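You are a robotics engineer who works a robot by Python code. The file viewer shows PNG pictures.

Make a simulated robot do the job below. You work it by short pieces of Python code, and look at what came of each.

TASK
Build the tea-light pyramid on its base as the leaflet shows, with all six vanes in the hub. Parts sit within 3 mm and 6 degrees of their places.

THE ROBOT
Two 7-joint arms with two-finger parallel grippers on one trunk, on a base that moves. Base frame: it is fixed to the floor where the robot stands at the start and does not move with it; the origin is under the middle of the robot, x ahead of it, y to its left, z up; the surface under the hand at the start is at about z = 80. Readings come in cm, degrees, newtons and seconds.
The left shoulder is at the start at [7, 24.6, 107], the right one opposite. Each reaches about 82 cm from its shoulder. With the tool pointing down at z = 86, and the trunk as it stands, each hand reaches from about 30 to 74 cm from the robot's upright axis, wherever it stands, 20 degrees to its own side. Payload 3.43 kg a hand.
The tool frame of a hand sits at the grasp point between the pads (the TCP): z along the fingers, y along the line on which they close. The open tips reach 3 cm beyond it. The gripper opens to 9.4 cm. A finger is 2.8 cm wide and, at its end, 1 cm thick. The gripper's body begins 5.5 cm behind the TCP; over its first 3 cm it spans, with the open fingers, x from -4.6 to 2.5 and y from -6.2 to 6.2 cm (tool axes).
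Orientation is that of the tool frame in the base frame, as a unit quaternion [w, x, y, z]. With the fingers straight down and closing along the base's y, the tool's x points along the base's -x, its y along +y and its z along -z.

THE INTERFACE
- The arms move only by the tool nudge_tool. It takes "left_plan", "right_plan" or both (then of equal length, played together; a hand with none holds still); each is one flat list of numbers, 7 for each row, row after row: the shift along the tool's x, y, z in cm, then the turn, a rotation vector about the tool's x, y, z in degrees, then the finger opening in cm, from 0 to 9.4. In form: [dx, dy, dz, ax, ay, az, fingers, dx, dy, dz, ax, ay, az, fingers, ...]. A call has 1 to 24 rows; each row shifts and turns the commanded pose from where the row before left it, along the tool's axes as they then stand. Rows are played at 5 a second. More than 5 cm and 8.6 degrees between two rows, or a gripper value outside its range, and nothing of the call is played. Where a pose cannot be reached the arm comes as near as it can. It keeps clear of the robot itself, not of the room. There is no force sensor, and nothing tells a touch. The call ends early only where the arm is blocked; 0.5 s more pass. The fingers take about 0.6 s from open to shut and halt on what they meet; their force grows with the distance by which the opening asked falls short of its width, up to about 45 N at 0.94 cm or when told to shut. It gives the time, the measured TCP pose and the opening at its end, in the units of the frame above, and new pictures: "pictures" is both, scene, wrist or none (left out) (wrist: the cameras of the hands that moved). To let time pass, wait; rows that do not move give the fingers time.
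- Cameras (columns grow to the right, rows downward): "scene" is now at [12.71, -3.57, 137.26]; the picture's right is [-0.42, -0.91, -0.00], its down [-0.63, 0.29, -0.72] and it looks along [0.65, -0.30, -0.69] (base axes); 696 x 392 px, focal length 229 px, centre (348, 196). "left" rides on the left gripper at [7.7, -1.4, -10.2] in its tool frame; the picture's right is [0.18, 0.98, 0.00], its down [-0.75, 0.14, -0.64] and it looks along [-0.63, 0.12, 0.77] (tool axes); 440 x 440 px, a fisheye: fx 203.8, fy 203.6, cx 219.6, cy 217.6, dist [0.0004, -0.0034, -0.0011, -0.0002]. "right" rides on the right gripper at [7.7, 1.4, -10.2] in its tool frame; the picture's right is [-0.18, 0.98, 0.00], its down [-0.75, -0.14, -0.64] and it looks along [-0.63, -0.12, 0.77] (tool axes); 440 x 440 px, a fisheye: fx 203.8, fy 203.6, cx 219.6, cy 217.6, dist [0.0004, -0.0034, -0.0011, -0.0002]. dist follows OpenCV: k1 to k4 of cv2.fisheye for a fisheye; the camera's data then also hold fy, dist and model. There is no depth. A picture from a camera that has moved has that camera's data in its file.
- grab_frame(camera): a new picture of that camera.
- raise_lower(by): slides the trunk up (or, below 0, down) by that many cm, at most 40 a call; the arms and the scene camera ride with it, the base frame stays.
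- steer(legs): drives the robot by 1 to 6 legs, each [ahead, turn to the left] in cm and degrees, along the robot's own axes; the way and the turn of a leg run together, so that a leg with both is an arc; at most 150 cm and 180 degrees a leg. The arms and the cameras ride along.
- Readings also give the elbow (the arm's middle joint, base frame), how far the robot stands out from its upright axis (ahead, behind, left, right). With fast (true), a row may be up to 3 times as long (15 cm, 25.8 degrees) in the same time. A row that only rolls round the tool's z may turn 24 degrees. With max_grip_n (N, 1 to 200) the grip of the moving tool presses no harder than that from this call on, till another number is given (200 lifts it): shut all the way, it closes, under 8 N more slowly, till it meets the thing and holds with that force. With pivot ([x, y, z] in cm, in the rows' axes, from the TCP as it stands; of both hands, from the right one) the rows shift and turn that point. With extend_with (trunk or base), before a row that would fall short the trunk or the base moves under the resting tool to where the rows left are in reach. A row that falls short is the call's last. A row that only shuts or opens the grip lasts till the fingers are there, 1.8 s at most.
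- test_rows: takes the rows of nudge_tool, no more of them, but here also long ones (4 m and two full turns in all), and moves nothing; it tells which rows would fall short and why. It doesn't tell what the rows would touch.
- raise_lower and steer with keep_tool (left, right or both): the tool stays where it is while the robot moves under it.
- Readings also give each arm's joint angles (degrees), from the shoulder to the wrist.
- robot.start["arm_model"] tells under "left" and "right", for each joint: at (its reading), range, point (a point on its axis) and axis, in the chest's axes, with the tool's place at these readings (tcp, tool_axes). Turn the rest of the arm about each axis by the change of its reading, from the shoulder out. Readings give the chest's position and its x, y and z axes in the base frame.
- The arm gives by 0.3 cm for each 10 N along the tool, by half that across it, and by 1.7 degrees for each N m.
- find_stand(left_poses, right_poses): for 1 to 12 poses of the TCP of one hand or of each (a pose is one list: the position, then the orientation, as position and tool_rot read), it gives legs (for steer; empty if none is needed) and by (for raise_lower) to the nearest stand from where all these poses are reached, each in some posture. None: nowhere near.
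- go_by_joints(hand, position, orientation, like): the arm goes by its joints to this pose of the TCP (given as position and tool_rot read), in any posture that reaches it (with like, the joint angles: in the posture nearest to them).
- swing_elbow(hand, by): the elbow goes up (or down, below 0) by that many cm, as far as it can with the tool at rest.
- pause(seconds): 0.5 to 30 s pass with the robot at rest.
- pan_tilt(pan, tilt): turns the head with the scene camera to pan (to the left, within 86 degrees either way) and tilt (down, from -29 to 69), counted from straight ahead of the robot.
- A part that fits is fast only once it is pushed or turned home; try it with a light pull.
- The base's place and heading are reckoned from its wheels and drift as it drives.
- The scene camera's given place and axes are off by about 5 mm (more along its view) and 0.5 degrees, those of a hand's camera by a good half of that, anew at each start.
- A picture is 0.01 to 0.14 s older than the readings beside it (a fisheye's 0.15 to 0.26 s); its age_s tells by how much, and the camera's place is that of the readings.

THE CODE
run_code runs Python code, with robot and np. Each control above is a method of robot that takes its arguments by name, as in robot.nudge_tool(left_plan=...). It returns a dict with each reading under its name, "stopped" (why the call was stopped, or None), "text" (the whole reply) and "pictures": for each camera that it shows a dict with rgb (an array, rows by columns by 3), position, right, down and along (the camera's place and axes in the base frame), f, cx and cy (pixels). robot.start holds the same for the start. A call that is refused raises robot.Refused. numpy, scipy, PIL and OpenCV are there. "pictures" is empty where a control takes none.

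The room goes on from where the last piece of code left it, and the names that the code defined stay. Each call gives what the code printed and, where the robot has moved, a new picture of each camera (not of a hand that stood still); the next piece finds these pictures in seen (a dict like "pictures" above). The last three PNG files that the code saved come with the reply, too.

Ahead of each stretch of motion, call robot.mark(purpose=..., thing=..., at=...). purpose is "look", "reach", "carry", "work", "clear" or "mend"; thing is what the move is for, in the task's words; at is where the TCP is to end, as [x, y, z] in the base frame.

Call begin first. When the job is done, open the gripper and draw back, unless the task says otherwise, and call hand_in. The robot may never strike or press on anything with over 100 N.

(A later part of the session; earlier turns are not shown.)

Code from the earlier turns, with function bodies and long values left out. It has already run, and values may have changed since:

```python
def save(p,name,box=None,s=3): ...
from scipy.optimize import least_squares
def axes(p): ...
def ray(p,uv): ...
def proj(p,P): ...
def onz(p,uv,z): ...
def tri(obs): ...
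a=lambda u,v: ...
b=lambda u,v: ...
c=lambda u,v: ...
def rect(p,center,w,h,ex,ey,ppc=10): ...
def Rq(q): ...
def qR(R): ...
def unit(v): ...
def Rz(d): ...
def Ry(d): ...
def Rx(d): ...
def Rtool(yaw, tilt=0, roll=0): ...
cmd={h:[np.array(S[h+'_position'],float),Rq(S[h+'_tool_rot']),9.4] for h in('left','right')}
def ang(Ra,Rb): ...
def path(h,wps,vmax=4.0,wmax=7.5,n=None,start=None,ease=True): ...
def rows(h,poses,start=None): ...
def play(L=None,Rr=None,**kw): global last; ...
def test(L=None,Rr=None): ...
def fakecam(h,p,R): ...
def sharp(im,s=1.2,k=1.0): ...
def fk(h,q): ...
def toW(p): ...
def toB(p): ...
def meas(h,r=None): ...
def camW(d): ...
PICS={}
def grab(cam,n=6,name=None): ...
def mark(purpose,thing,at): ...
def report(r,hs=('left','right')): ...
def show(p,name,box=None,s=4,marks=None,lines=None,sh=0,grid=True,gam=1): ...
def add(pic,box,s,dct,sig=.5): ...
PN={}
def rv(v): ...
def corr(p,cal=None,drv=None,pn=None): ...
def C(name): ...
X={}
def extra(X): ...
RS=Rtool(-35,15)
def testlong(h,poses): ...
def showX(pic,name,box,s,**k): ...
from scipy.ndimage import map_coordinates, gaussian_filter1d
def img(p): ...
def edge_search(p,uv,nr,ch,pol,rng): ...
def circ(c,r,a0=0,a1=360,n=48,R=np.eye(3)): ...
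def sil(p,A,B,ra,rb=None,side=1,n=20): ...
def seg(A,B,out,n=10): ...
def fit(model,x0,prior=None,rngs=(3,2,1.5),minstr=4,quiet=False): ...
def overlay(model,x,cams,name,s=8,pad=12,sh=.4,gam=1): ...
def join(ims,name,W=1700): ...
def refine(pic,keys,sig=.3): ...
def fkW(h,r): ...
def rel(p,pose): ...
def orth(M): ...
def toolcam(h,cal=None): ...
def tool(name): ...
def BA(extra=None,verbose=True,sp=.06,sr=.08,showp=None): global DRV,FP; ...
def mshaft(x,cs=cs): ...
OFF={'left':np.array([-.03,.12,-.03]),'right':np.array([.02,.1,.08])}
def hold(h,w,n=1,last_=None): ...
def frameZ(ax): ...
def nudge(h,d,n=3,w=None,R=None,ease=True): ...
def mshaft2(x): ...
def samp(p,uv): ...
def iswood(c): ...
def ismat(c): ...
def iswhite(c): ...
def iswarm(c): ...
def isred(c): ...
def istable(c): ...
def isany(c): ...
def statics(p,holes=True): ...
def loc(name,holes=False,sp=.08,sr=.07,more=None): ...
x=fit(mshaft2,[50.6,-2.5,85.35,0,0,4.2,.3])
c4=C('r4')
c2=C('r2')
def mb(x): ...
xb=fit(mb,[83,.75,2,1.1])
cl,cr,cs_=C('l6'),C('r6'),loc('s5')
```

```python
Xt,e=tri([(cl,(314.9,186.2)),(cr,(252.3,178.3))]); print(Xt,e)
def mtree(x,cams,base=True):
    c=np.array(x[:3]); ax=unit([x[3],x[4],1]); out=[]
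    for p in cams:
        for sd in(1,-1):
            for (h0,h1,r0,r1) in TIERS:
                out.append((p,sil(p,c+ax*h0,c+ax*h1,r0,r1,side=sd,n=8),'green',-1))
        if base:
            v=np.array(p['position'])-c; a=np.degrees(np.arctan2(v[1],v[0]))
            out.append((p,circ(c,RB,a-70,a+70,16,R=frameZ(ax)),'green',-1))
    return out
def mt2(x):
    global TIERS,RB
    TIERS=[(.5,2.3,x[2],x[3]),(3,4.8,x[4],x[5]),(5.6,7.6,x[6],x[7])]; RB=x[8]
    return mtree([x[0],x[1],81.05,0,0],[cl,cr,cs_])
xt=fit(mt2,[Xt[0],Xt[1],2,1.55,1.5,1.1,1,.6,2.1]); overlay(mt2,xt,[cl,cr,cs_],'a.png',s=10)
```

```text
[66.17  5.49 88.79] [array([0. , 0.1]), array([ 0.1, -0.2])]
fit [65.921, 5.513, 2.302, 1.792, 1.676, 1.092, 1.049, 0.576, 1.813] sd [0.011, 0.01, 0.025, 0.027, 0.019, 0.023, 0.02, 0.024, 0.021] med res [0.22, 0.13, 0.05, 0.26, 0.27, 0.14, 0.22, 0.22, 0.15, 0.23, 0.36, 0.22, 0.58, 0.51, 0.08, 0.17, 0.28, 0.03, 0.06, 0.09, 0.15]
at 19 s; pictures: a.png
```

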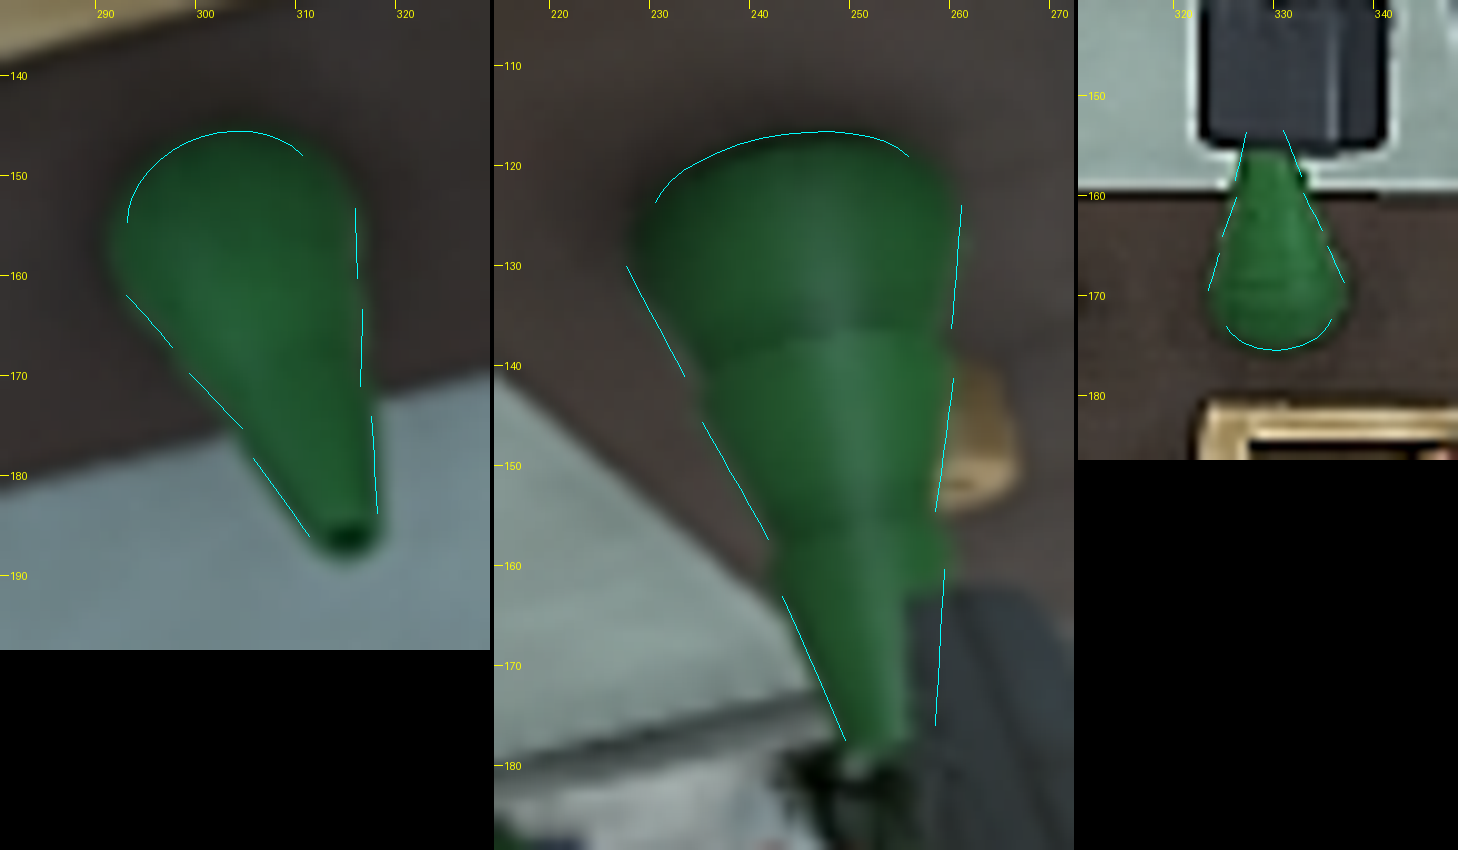

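```python
RP=Rtool(-60,15)
gP2=np.array([56.64,21.4,97.4]); preP2=gP2-6.5*RP[:,2]
RT=Rtool(78,48); hT=np.array([np.cos(np.radians(78)),np.sin(np.radians(78)),0])
OFF['right']=np.array([.15,-.03,-.04]); OFF['left']=np.array([-.1,.15,.02])
gT=np.array([65.92,5.51,88.0])-.3*hT-OFF['right']
p0=cmd['left'][0]
mark('clear','shaft with plate',preP2)
r=play([[p0+[0,0,.15],RS,3.0]]*2)
wl=[(p0+[-1,.8,5],RS,3.5),((52,12,107),Rtool(-48,15),4),(preP2,RP,4.2)]
wr=[(gT-5.5*RT[:,2]+[0,-1,-.7],RT,5),(gT,RT,4.4)]
pL=path('left',wl); n=len(pL); pR=path('right',wr,n=n); print(n); test(pL,pR)
mark('reach','tree (right), post (left)',gT)
r=play(pL,pR)
l7=grab('left',8,'l7'); r7=grab('right',8,'r7'); s7=grab('scene',8,'s7')
cl,cr,cs_=loc('l7'),loc('r7'),loc('s7')
print(tool('l7')[0]-cmd['left'][0],tool('r7')[0]-cmd['right'][0])
xt2=fit(lambda x:mtree([x[0],x[1],81.05,0,0],[cl,cr]),[65.92,5.51]); overlay(lambda x:mtree([x[0],x[1],81.05,0,0],[cl,cr]),xt2,[cl,cr],'a.png',pad=40,s=5)
```

```text
left pos [ 50.68  -2.62 101.86] err [-0.    0.1   0.13] rot err [ 0.16  0.01 -0.1 ] w 2.98 q [150.5, -3.1, 40.3, 89.4, -4.7, -60.8, 27.0] elb [ 23.18  21.73 130.92]
t 19.7 stopped None chest [  0.38   0.04 106.99]
9
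every row is in reach
left pos [ 55.84  22.81 103.67] err [ 0.05 -0.04 -0.01] rot err [-0.   -0.03 -0.03] w 4.09 q [147.1, 33.6, 32.3, 89.0, -12.9, -78.3, -15.1] elb [ 22.94  39.88 126.32]
right pos [65.77  5.36 88.15] err [0.06 0.12 0.11] rot err [-0.07  0.15  0.02] w 4.47 q [114.2, -10.6, 12.4, 55.9, 66.3, -54.9, -82.4] elb [ 34.28 -18.18 116.05]
t 22.0 stopped None chest [  0.39   0.03 106.98]
loc l7 [-0.02 -0.18 -0.03 -0.    0.03 -0.  ] [(27, -0.2), (35, 0.15), (3, 0.08), (18, -0.04), (5, -0.14), (3, -0.44), (14, -0.05), (20, -0.19)]
loc r7 [ 0.09  0.09 -0.12  0.    0.03 -0.01] [(3, 0.28), (14, 0.06), (7, -0.13), (12, -0.12)]
loc s7 [ 0.08  0.07 -0.04 -0.01  0.02 -0.03] [(33, 0.07), (14, 0.11), (24, 0.06), (22, -0.05), (24, 0.1), (5, -0.07), (17, -0.29), (23, -0.25)]
[-0.09 -0.06 -0.27] [ 0.06  0.27 -0.08]
fit [65.924, 5.544] sd [0.008, 0.018] med res [0.74, -1.0, 0.28, 0.25, 0.07, 0.17, 0.26, 0.48, 0.83, 0.06, 0.55, 0.28, 0.95, 0.86]
at 22 s; pictures: scene, right, left, a.png
```

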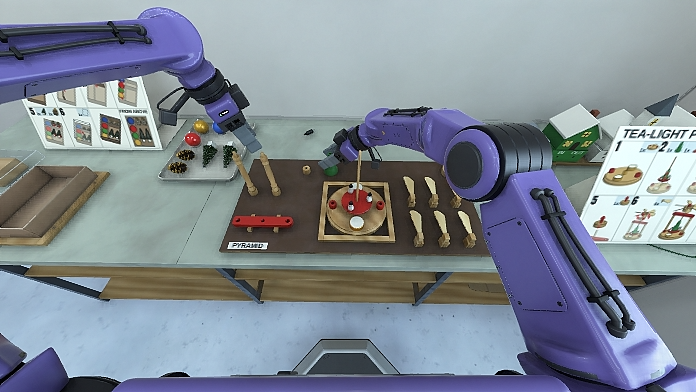

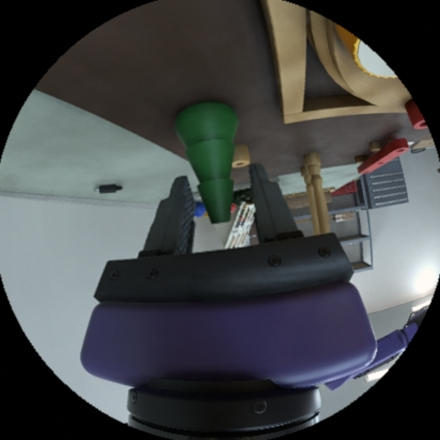

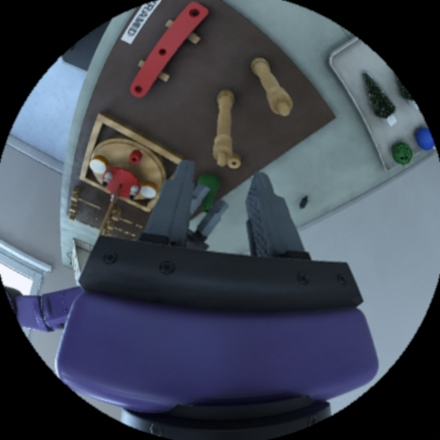

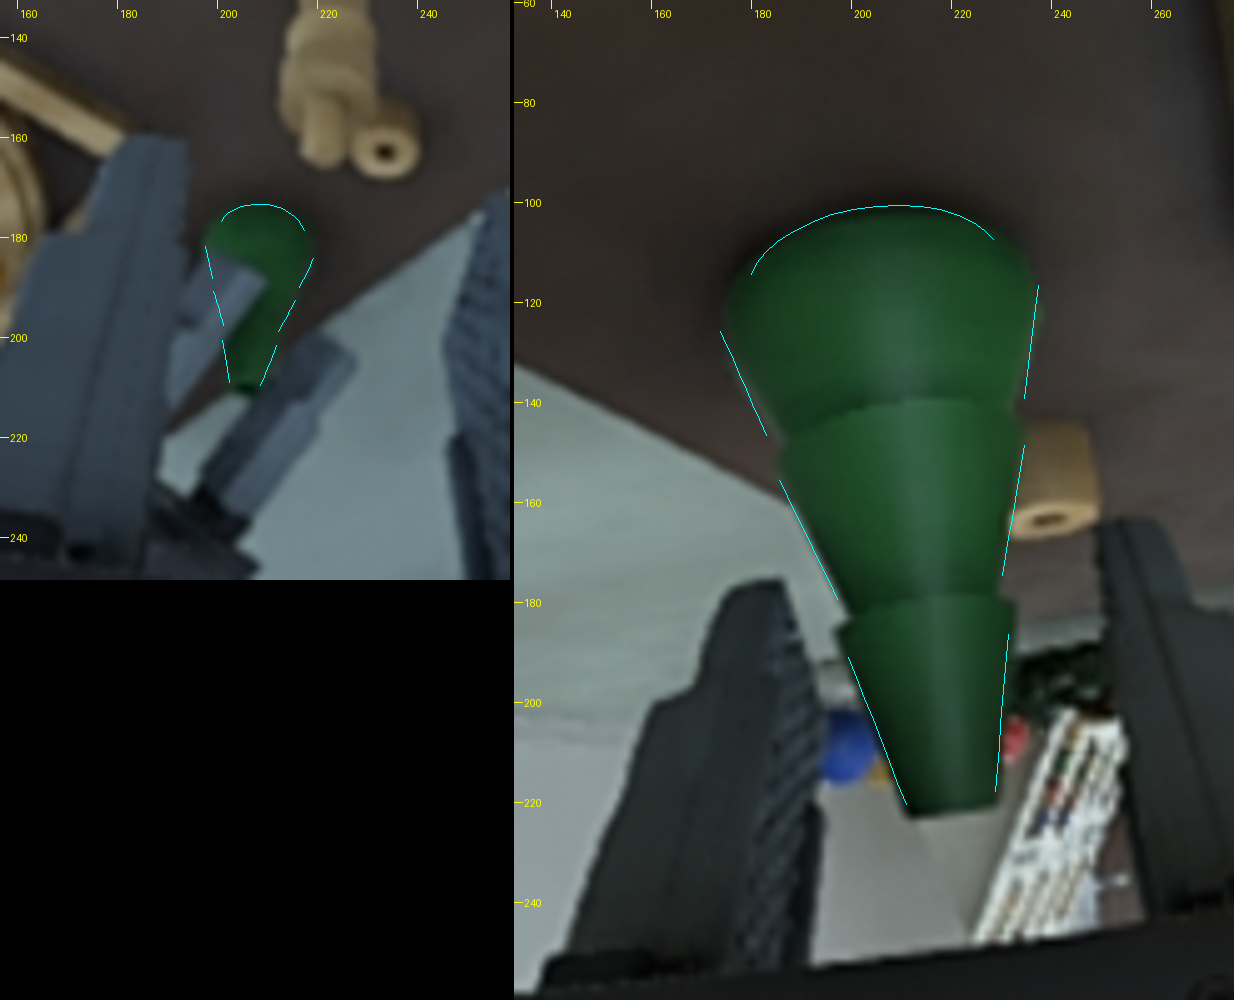

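```python
def mt3(x):
    global TIERS,RB
    TIERS=[(.7,2.3,x[1],x[2]),(3,4.8,x[3],x[4]),(5.6,7.7,x[5],x[6])]; RB=x[7]
    m=mtree([x[0],5.53,81.05,0,0],[cr]); return [(a_,b_,(-1,2,-1),d_) for a_,b_,c_,d_ in m]
xt3=fit(mt3,[65.92,2.2,1.75,1.65,1.1,1.05,.6,1.8]); mt3(xt3)
tp,tR=tool('r7'); print('tree in tool',tR.T@(np.array([xt3[0],5.53,tp[2]])-tp))
pR=nudge('right',[.13,-.03,-.55],1,w=3.4); pR+=hold('right',0,1,pR[-1])
mark('reach','tree',pR[-1][0])
r=play(Rr=pR,max_grip_n=18)
r8=grab('right',8,'r8'); l8=grab('left',6,'l8'); PN['l8']=PN['l7']; cr=loc('r8'); cl=C('l8')
def mtr(x,cams): return [(a_,b_,(-1,2,-1),d_) for a_,b_,c_,d_ in mtree(x,cams)]
overlay(lambda x:mtr(x,[cr]),[65.92,5.53,81.05,0,0],[cr],'a.png',pad=30,s=6)
```

```text
fit [65.9, 2.354, 1.663, 1.651, 0.987, 1.09, 0.592, 1.698] sd [0.006, 0.018, 0.017, 0.015, 0.021, 0.014, 0.02, 0.02] med res [0.18, 0.14, 0.44, 0.14, 0.26, 0.19, 0.3]
tree in tool [-0.03 -0.13  0.03]
right pos [65.9   5.24 87.51] err [0.07 0.03 0.02] rot err [-0.14  0.22  0.04] w 2.73 q [113.2, -11.7, 10.5, 54.9, 68.7, -55.7, -83.0] elb [ 34.76 -17.92 115.56]
t 23.6 stopped None chest [  0.33   0.17 106.99]
loc r8 [-0.05  0.08 -0.08  0.02  0.18  0.02] [(6, -0.18), (13, 0.21), (5, -0.72), (11, -0.28)]
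at 24 s; pictures: scene, right, a.png
```

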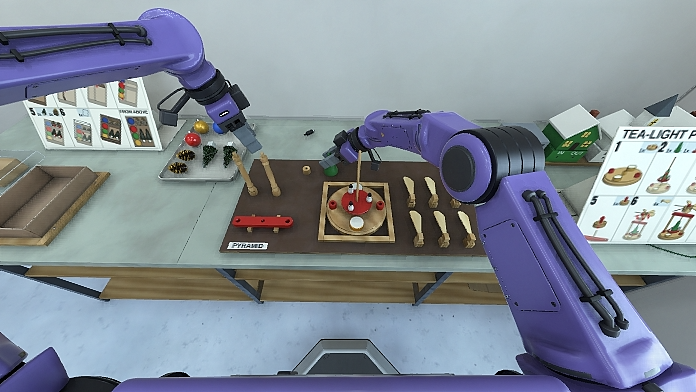

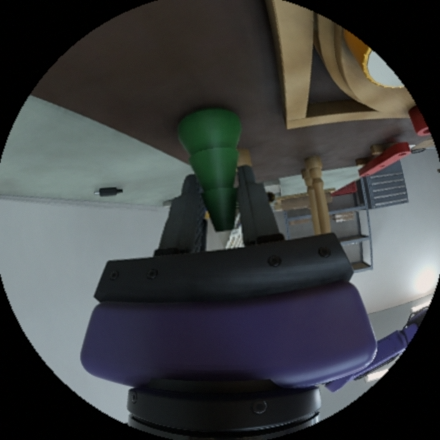

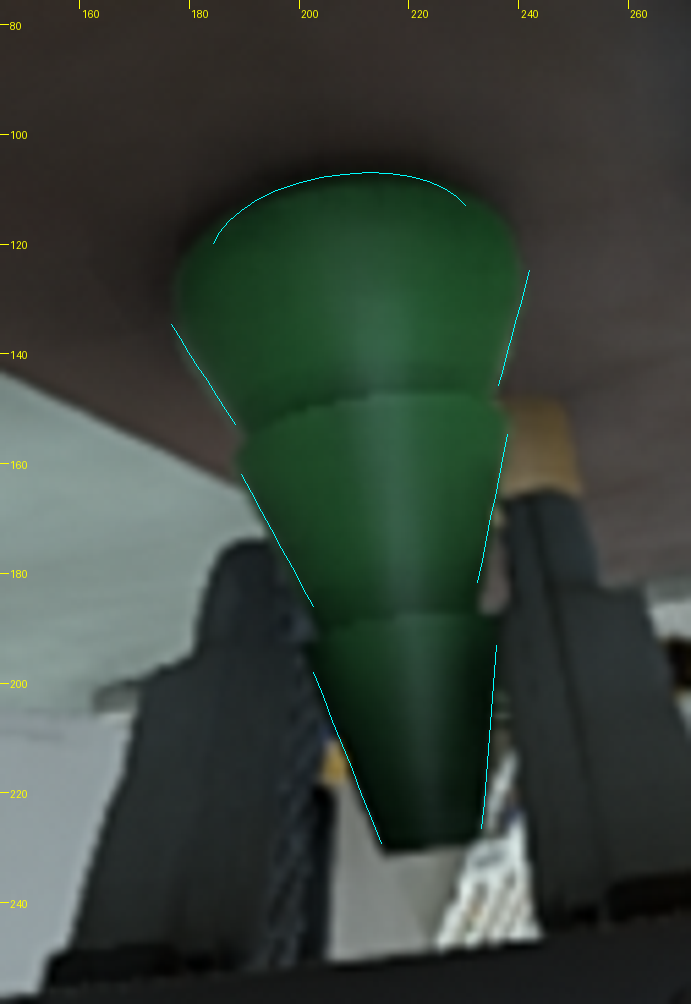

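```python
cl,cs_=C('l7'),C('s7')
def msh(x,cams):
    c=X['cup']+[x[2],x[3],0]; top=np.array([x[0],x[1],103.1]); ax=unit(top-c); out=[]
    for p,h0,h1 in cams:
        for sd in(1,-1): out.append((p,sil(p,c+ax*h0,c+ax*h1,x[4],side=sd),'G' if False else 'wood',-1))
    return out
f_=lambda x:msh(x,[(cl,4,15),(cs_,7,17)])
x=fit(f_,[50.6,-2.5,0,0,.3],prior=[1,1,.03,.03,.05]); overlay(f_,x,[cl,cs_],'a.png',pad=20)
tgt=np.array([x[0],x[1],0]); 
treeT=tool('r8'); treeT=(treeT[1].T@(np.array([65.9,5.53,81.05])-treeT[0]))
p0=cmd['right'][0]; overT=p0+np.array([x[0]-65.9,x[1]-5.53,104.3-81.05]); print(overT)
wr=[(p0+[-.5,-.4,8],RT,0),(overT+[10,5,-2.5],RT,0),(overT+[3,1.3,.7],RT,0),(overT,RT,0)]
pR=path('right',wr,vmax=3.5); print(len(pR)); test(Rr=pR)
```

```text
fit [50.602, -2.543, 0.01, -0.013, 0.32] sd [0.043, 0.022, 0.029, 0.031, 0.011] med res [0.13, 0.2, 0.08, 0.08]
[ 50.54  -2.86 110.74]
11
every row is in reach
at 24 s; pictures: scene, a.png
```

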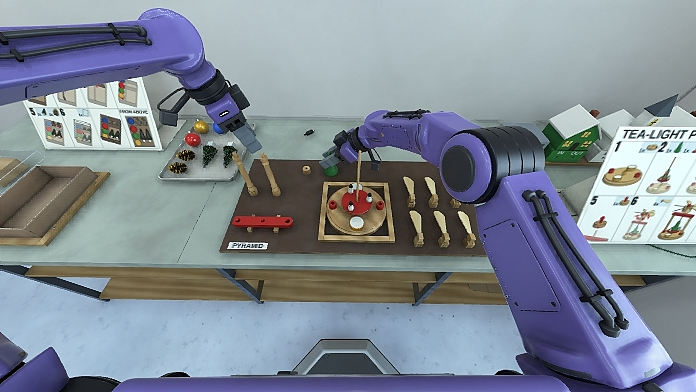

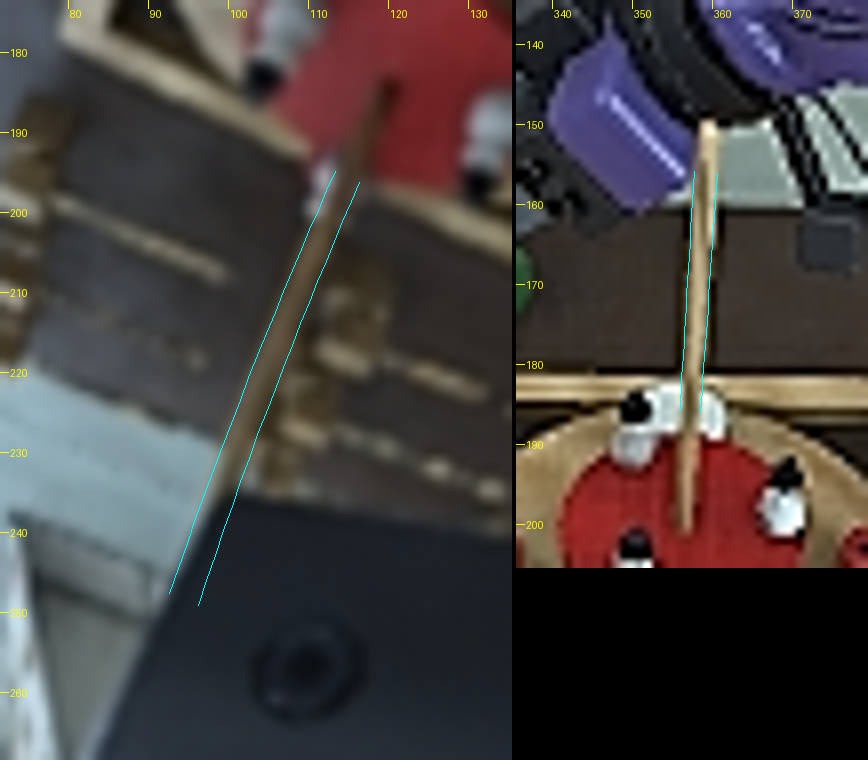

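```python
mark('carry','tree',overT)
r=play(Rr=pR)
r9=grab('right',8,'r9'); s9=grab('scene',8,'s9'); l9=grab('left',6,'l9'); PN['l9']=PN['l7']
cr,cs_=loc('r9'),loc('s9')
tp,tR=tool('r9'); tb=tp+tR@treeT; print('tree bottom pred',tb,tp-cmd['right'][0])
def mboth(x):
    top=np.array([x[5],x[6],103.1]); c=X['cup']; ax=unit(top-c); out=mtr(x[:5],[cr])
    out+=[m for m in mtr(x[:5],[cs_])]
    for sd in(1,-1):
        out.append((cr,sil(cr,c+ax*11,c+ax*17.2,x[7],side=sd),'wood',-1)); out.append((cs_,sil(cs_,c+ax*7,c+ax*15,x[7],side=sd),'wood',-1))
    return out
x=fit(mboth,[*tb,0,0,50.6,-2.54,.3],prior=[.3,.3,.3,.1,.1,.3,.3,.05]); overlay(mboth,x,[cr,cs_],'a.png',pad=25)
```

```text
right pos [ 50.7   -2.84 110.77] err [0.16 0.02 0.03] rot err [-0.11  0.25 -0.05] w 2.73 q [166.8, 1.0, 12.4, 101.6, 67.9, -64.7, -74.8] elb [ 16.85 -24.05 134.56]
t 26.2 stopped None chest [  0.34   0.15 106.98]
loc r9 [ 0.29 -0.01 -0.01 -0.03  0.02  0.01] [(17, 0.15), (4, 0.07), (13, -0.18), (23, 0.09), (6, -0.28), (15, -0.25), (14, -0.11)]
loc s9 [ 0.04  0.04 -0.04  0.    0.02 -0.03] [(33, 0.11), (13, -0.05), (24, 0.08), (22, -0.01), (24, 0.11), (25, -0.09), (26, -0.23), (22, -0.18)]
tree bottom pred [ 50.89  -2.73 104.36] [0.39 0.05 0.03]
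fit [50.939, -2.793, 104.383, -0.01, 0.017, 50.686, -2.541, 0.304] sd [0.015, 0.04, 0.015, 0.004, 0.009, 0.009, 0.021, 0.005] med res [0.26, 0.52, 0.46, 0.07, 0.38, 0.27, 0.36, 0.79, 0.15, 0.21, 0.56, -1.0, 0.29, 1.5, 0.07, 0.11, 0.07, 0.13]
at 26 s; pictures: scene, right, a.png
```

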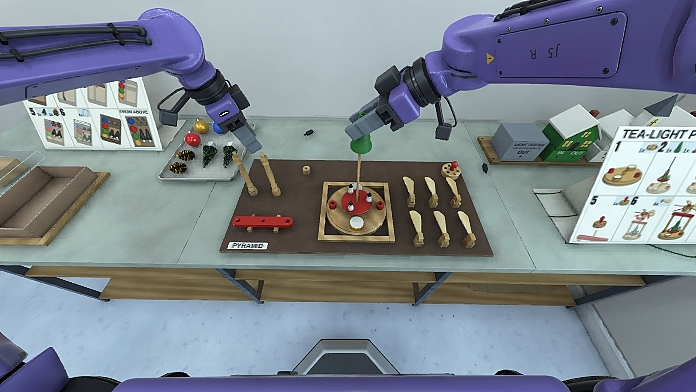

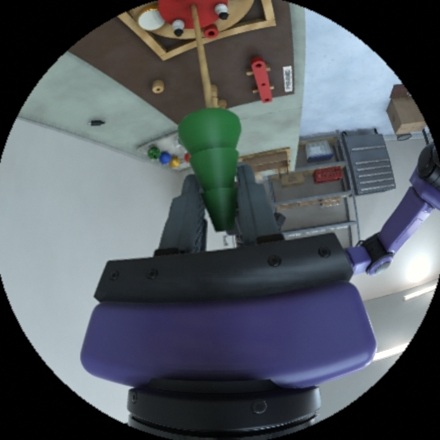

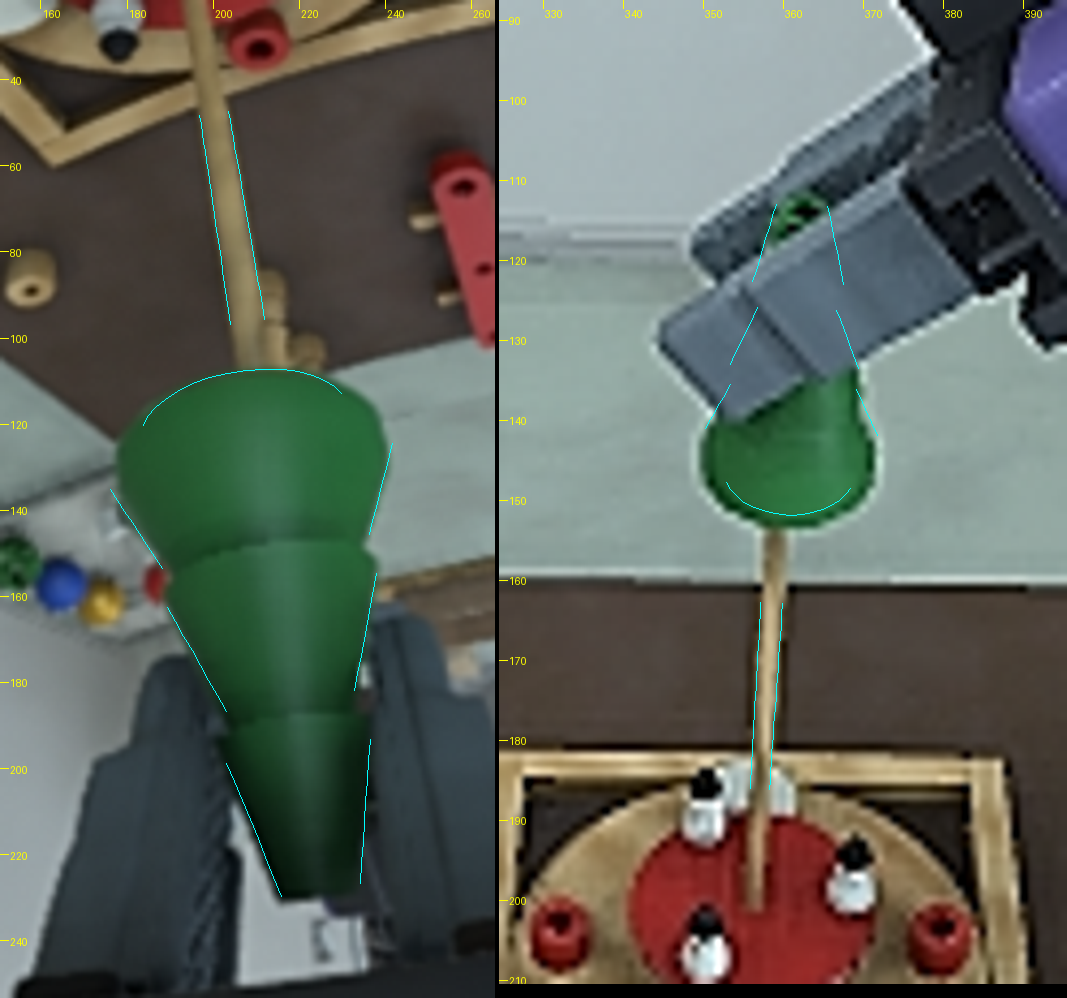

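```python
def azim(p,c): v=np.array(p['position'])-c; return np.degrees(np.arctan2(v[1],v[0]))
def mring(x):
    c=np.array([x[0],x[1],x[2]]); top=np.array([x[4],x[5],103.1]); c0=X['cup']; ax=unit(top-c0); out=[]
    a=azim(cs_,c); out.append((cs_,circ(c,x[3],a-95,a+95,40),'G',0))
    a=azim(cr,c)
    out.append((cr,circ(c,x[7],a+65,a+92,8),(-1,2,-1),-1)); out.append((cr,circ(c,x[7],a-92,a-65,8),(-1,2,-1),-1))
    for sd in(1,-1):
        out.append((cr,sil(cr,c0+ax*11,c0+ax*17.2,x[6],side=sd),'wood',-1)); out.append((cs_,sil(cs_,c0+ax*7,c0+ax*15,x[6],side=sd),'G',-1))
    return out
x=fit(mring,[50.9,-2.75,105.0,2.2,50.65,-2.54,.3,2.2],prior=[.3,.3,.3,.2,.3,.3,.05,.2]); overlay(mring,x,[cr,cs_],'a.png',pad=15,s=10)
print(tri([(cs_,(362.0,113.8)),(cr,proj(cr,tb+[0,0,8]))]), tb)
```

```text
fit [50.899, -2.73, 104.564, 2.291, 50.672, -2.591, 0.297, 2.092] sd [0.016, 0.018, 0.037, 0.023, 0.011, 0.03, 0.005, 0.016] med res [0.13, 0.37, 0.88, 0.06, 0.24, 0.06, 0.22]
(array([ 50.83,  -2.62, 112.22]), [array([ 0.2, -1. ]), array([ 1.1, -2.3])]) [ 50.89  -2.73 104.36]
at 26 s; pictures: a.png
```

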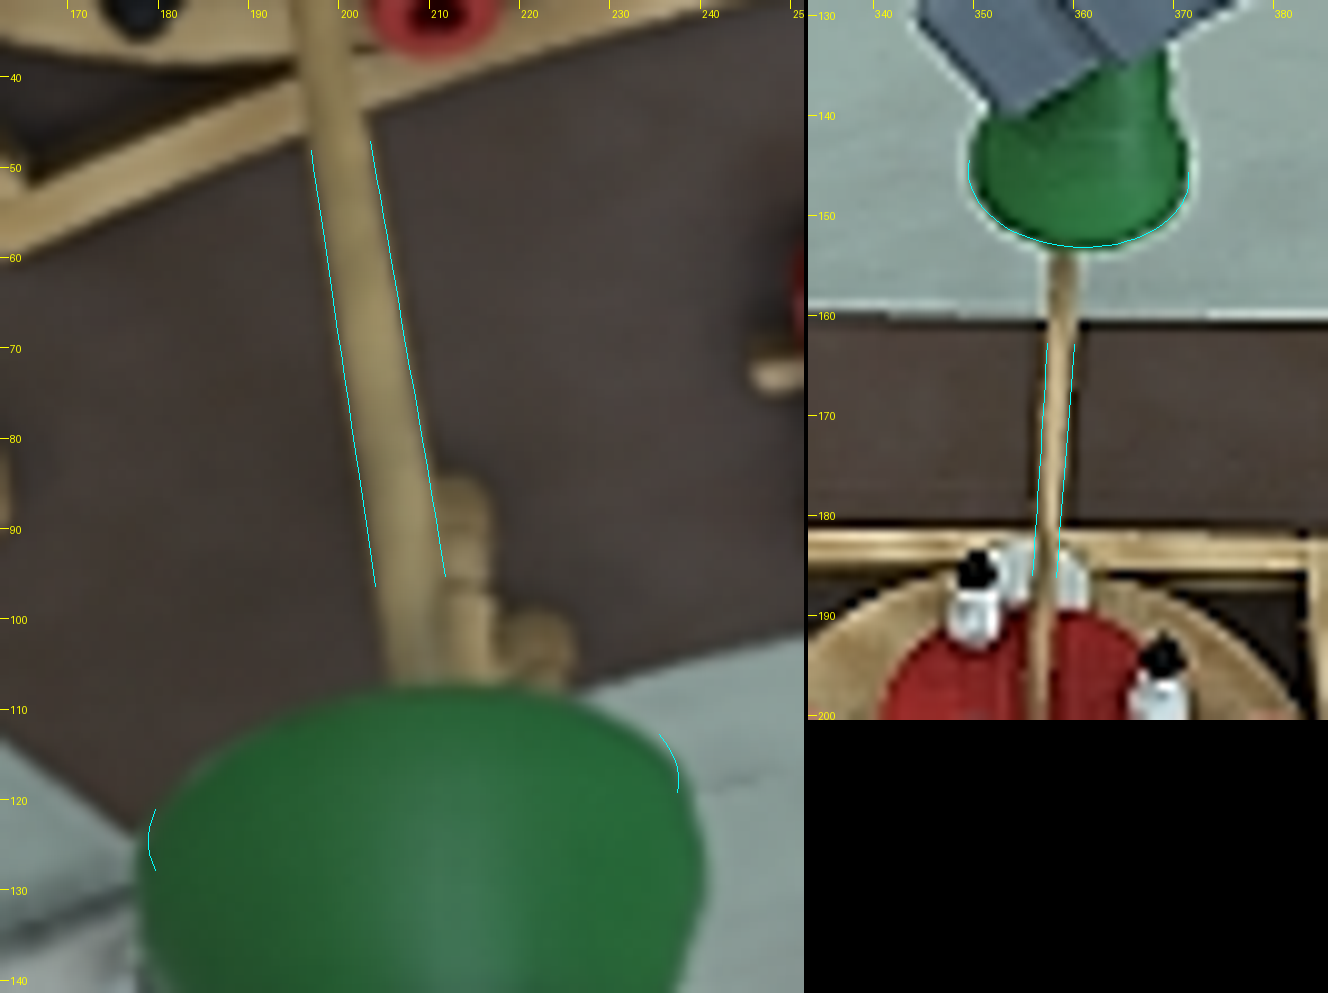

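```python
mark('work','tree down over the shaft',overT-[0,0,18.5])
r=play(Rr=nudge('right',[-.24,.17,-.9],3))
r10=grab('right',8,'r10'); s10=grab('scene',8,'s10')
cr,cs_=loc('r10',sp=.15),loc('s10')
tp,tR=tool('r10'); tb=tp+tR@treeT; print('tree bottom pred',tb,tp-cmd['right'][0])
def mring(x):
    c=np.array([x[0],x[1],x[2]]); top=np.array([x[4],x[5],103.1]); c0=X['cup']; ax=unit(top-c0); out=[]
    a=azim(cs_,c); out.append((cs_,circ(c+[0,0,.3],x[3],a-95,a+95,40),'G',0))
    out+=mtr([*c,x[7],0],[cr])
    for sd in(1,-1):
        out.append((cr,sil(cr,c0+ax*10,c0+ax*16.2,x[6],side=sd),'wood',-1)); out.append((cs_,sil(cs_,c0+ax*7,c0+ax*15,x[6],side=sd),'G',-1))
    return out
x=fit(mring,[*tb,2.29,50.65,-2.56,.3,0],prior=[.3,.3,.1,.2,.3,.3,.05,.05]); overlay(mring,x,[cr,cs_],'a.png',pad=15,s=10)
```

```text
right pos [ 50.44  -2.59 109.91] err [0.14 0.1  0.07] rot err [-0.14  0.22  0.04] w 2.73 q [166.5, 1.0, 12.8, 103.0, 68.1, -63.1, -76.4] elb [ 17.28 -24.19 134.83]
t 27.1 stopped None chest [  0.33   0.18 106.98]
loc r10 [ 0.2  -0.23 -0.01 -0.05  0.07  0.04] [(19, 0.2), (5, 0.1), (13, -0.25), (22, 0.07), (6, -0.23), (15, -0.32), (13, -0.05)]
loc s10 [ 0.08  0.06 -0.05 -0.01  0.03 -0.03] [(33, 0.04), (12, 0.0), (24, 0.07), (21, -0.03), (24, 0.09), (25, -0.05), (26, -0.27), (22, -0.18)]
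tree bottom pred [ 50.45  -2.61 103.33] [ 0.2   0.01 -0.1 ]
fit [50.542, -2.482, 103.283, 2.215, 50.658, -2.628, 0.294, -0.012] sd [0.011, 0.018, 0.013, 0.019, 0.012, 0.031, 0.005, 0.002] med res [0.08, 0.42, 1.13, 0.28, 0.13, 0.59, 0.21, 0.4, 0.09, 0.2, 0.04, 0.31]
at 27 s; pictures: scene, right, a.png
```

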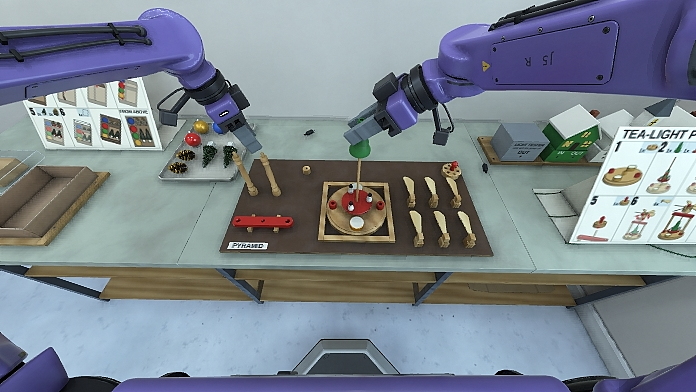

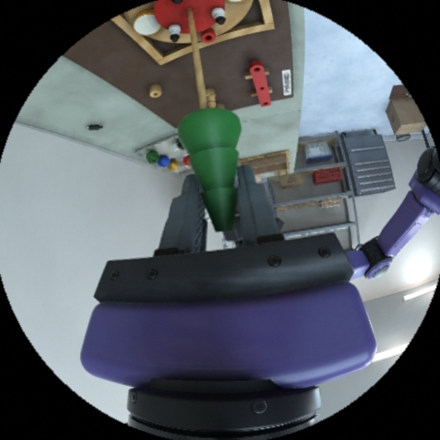

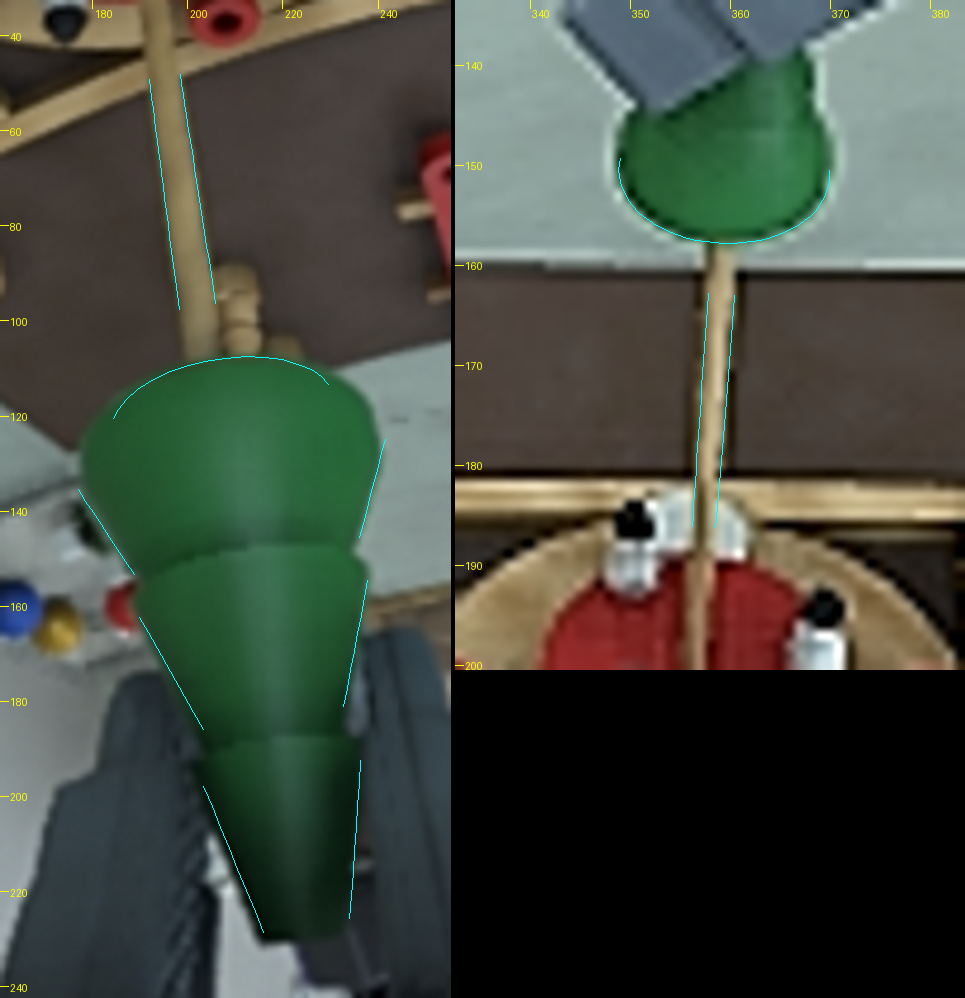

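```python
p0=cmd['right'][0]
pR=[[p0+[.1,-.06,-.05],RT,0],[p0+[.1,-.06,-.4],RT,0],[p0+[.1,-.06,-.85],RT,0],[p0+[.1,-.06,-1.2],RT,0]]
r=play(Rr=pR)
r11=grab('right',8,'r11'); s11=grab('scene',8,'s11')
cr,cs_=loc('r11',sp=.15),loc('s11')
tp,tR=tool('r11'); tb=tp+tR@treeT; print('tree bottom pred',tb,tp-cmd['right'][0])
x=fit(mring,[*tb,2.29,50.65,-2.56,.3,0],prior=[.3,.3,.1,.2,.3,.3,.05,.05]); overlay(mring,x,[cr,cs_],'a.png',pad=15,s=10)
```

```text
right pos [ 50.57  -2.58 108.73] err [0.17 0.17 0.09] rot err [-0.04  0.33 -0.01] w 2.73 q [165.3, 1.3, 12.8, 103.7, 68.1, -61.6, -78.6] elb [ 17.56 -24.2  134.12]
t 28.3 stopped None chest [  0.34   0.17 106.98]
loc r11 [-0.05 -0.16  0.12 -0.04  0.19  0.03] [(4, 0.15), (27, 0.3), (5, 0.15), (14, -0.24), (21, 0.1), (7, -0.26), (16, -0.3), (11, -0.21)]
loc s11 [ 0.08  0.05 -0.05 -0.01  0.02 -0.02] [(33, 0.08), (12, 0.06), (24, 0.05), (21, -0.03), (24, 0.1), (25, -0.05), (26, -0.25), (22, -0.18)]
tree bottom pred [ 50.58  -2.75 102.21] [ 0.24 -0.08 -0.02]
fit [50.664, -2.642, 102.168, 2.25, 50.7, -2.611, 0.296, -0.01] sd [0.012, 0.022, 0.014, 0.025, 0.011, 0.028, 0.005, 0.002] med res [0.18, 0.27, 1.04, 0.22, 0.15, 0.54, 0.19, 0.31, 0.08, 0.15, 0.04, 0.16]
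at 28 s; pictures: scene, right, a.png
```

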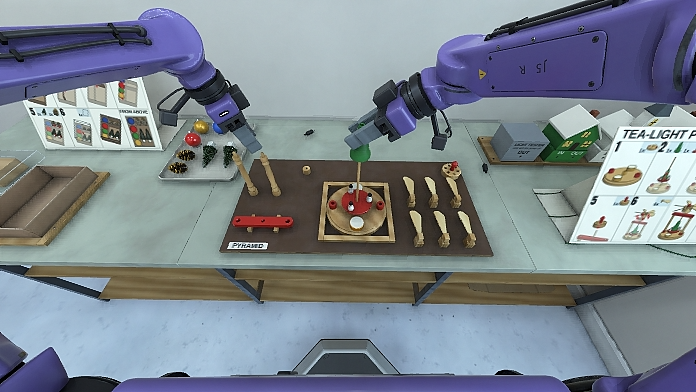

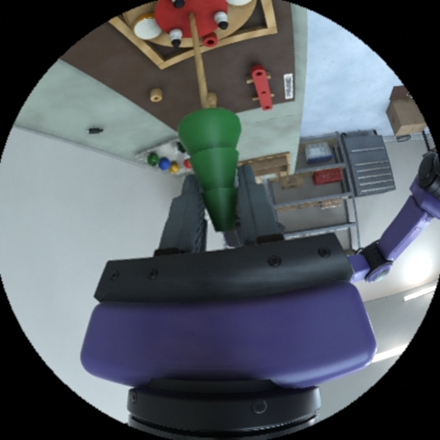

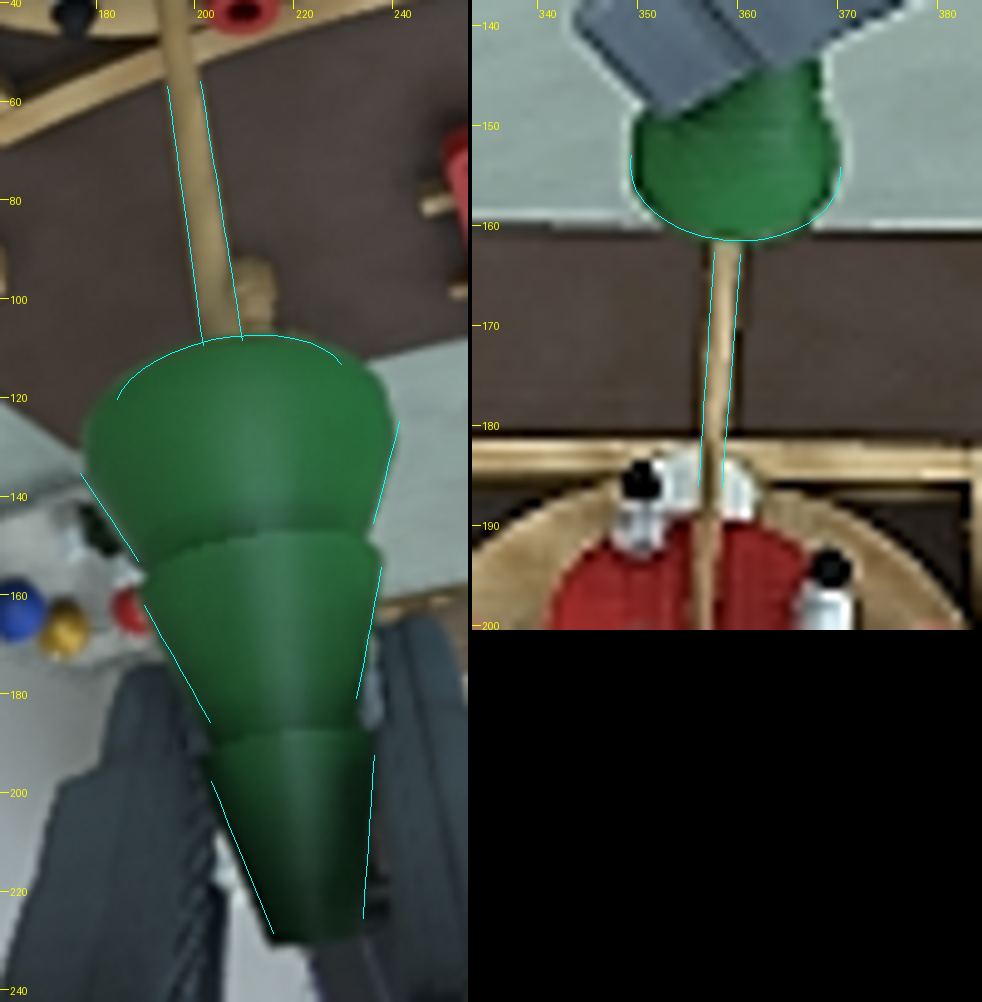

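```python
p0=cmd['right'][0]
dz=np.cumsum([.8,1.4,1.7,1.8,1.8,1.8,1.8,1.7,1.5,1.1,.7,.4]); print(dz[-1])
pR=[[p0+[0,.02*d/16.5,-d],RT,0] for d in dz]
r=play(Rr=pR)
r12=grab('right',8,'r12'); s12=grab('scene',8,'s12'); l12=grab('left',6,'l12')
cr,cs_=loc('r12',sp=.15),loc('s12')
tp,tR=tool('r12'); tb=tp+tR@treeT; print('tree bottom pred',tb,tp-cmd['right'][0])
join([show(cr,None,(130,40,310,260),4,sh=.5,gam=.8),show(cs_,None,(315,135,415,240),8)],'a.png')
```

```text
16.5
right pos [50.54 -2.62 92.25] err [0.14 0.11 0.11] rot err [0.12 0.13 0.09] w 2.73 q [145.8, 3.4, 14.3, 109.7, 76.7, -43.3, -112.0] elb [ 26.29 -25.03 129.2 ]
t 31.1 stopped None chest [  0.18   0.07 106.92]
loc r12 [-0.01 -0.18  0.   -0.01  0.14  0.02] [(20, 0.16), (23, 0.12), (16, -0.13), (17, -0.1), (10, 0.3), (10, -0.55), (18, -0.5), (5, -0.06)]
loc s12 [ 0.06  0.06 -0.07 -0.02  0.    0.02] [(32, 0.08), (17, 0.15), (9, 0.12), (24, 0.04), (25, -0.07), (15, -0.3), (23, -0.26)]
tree bottom pred [50.46 -2.68 85.8 ] [ 0.08 -0.04  0.07]
at 31 s; pictures: scene, right, a.png
```

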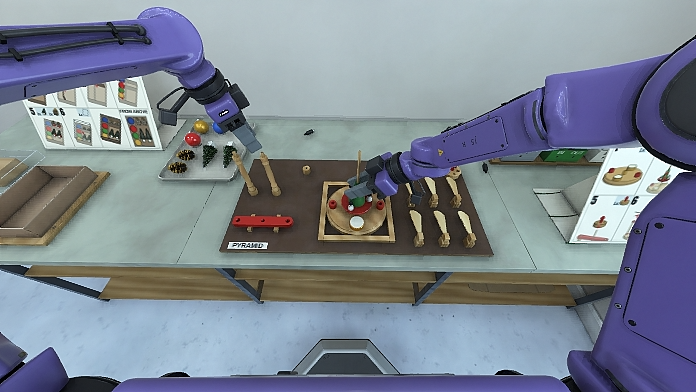

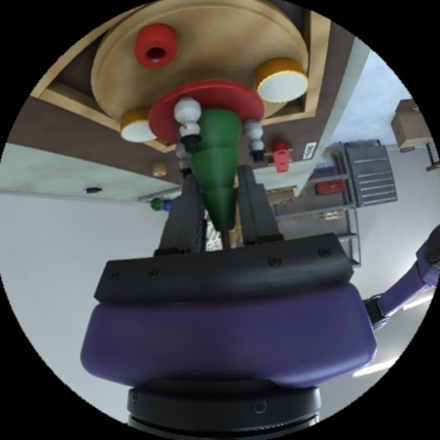

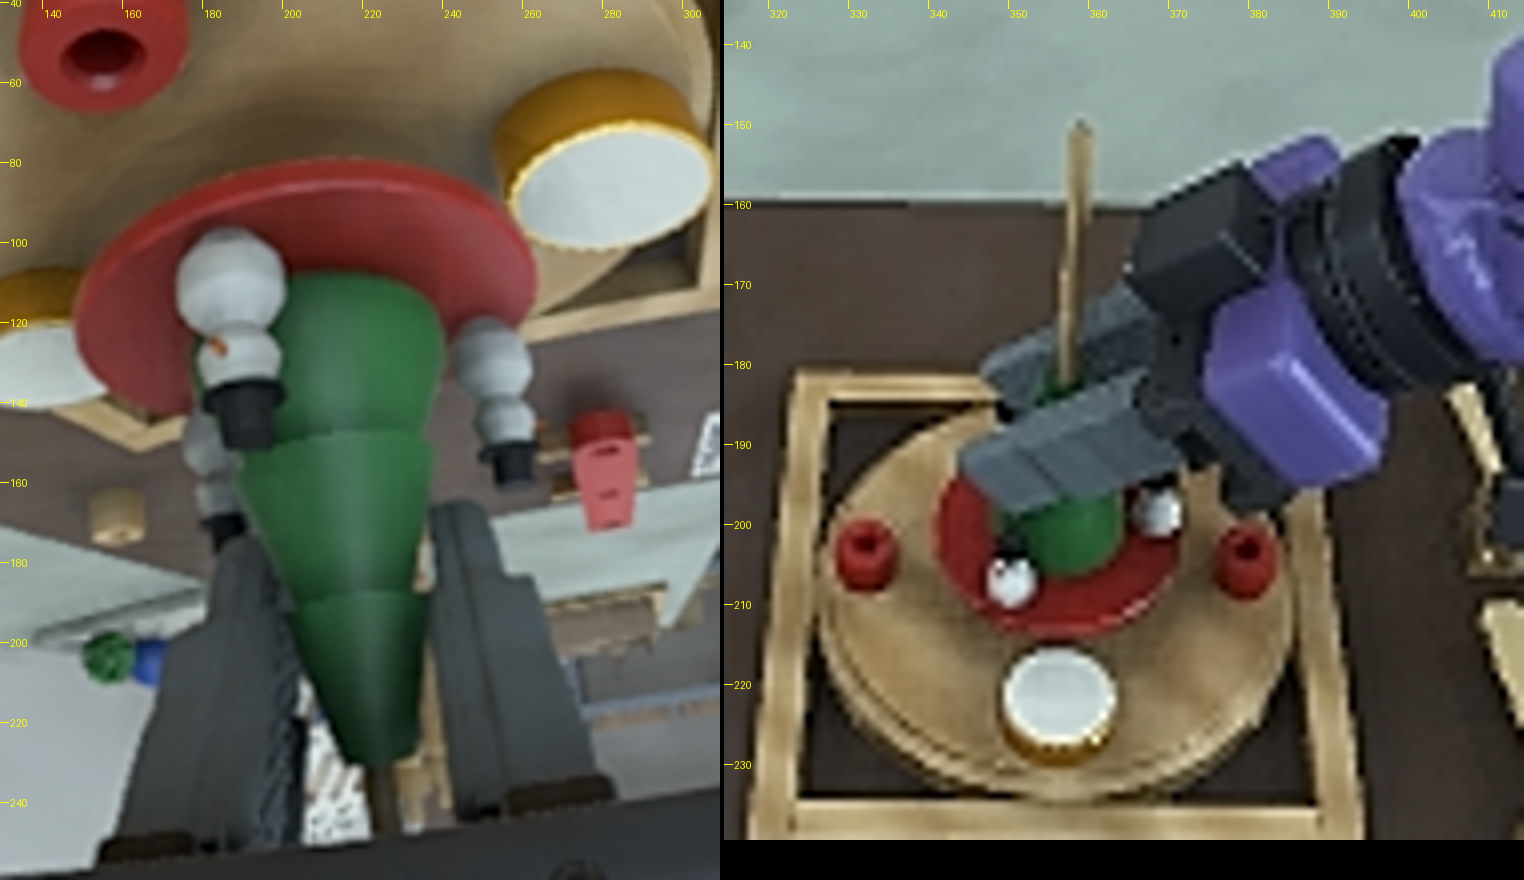

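```python
cl=loc('l12'); 
join([show(cl,None,(200,50,310,180),8,sh=.5),show(C('r7'),None,(295,145,340,245),10,sh=.5,gam=.8),show(C('r2'),None,(370,190,420,265),6,sh=.5,gam=.8)],'a.png',W=1800)
def mpost(x,cams):
    out=[]
    for p in cams:
        for sd in(1,-1): out.append((p,sil(p,[x[0]-x[3]*4,x[1]-x[4]*4,85.5],[x[0]+x[3]*3.5,x[1]+x[4]*3.5,93],x[2],side=sd),'wood',-1))
    return out
cams=[cl,C('l1'),C('s1'),C('s4')]
xp2=fit(lambda x:mpost(x,cams),[56.64,21.4,.75,0,0]); xp1=fit(lambda x:mpost(x,cams),[56.64,28.3,.75,0,0])
tp,tR=tool('l12'); print(tp-cmd['left'][0])
for nm,uv in dict(a=(222,163),b=(222,152)).items(): print(onz(cl,uv,97.2))
```

```text
loc l12 [-0.01 -0.18 -0.1   0.01  0.07  0.04] [(27, -0.24), (35, 0.06), (2, 0.11), (13, -0.05), (5, -0.11), (18, -0.05), (22, -0.17)]
fit [56.64, 21.397, 0.743, 0.001, 0.001] sd [0.009, 0.009, 0.006, 0.004, 0.004] med res [0.18, 0.17, 0.15, 0.1, 0.1, 0.13, 0.11, 0.19]
fit [56.623, 28.339, 0.723, 0.016, 0.01] sd [0.015, 0.009, 0.008, 0.007, 0.004] med res [0.23, 0.53, 0.2, 0.14, 0.09, 0.13, 0.13, 0.14]
[-0.08 -0.01 -0.24]
[56.75 21.38 97.2 ]
[55.96 22.29 97.2 ]
at 31 s; pictures: a.png
```

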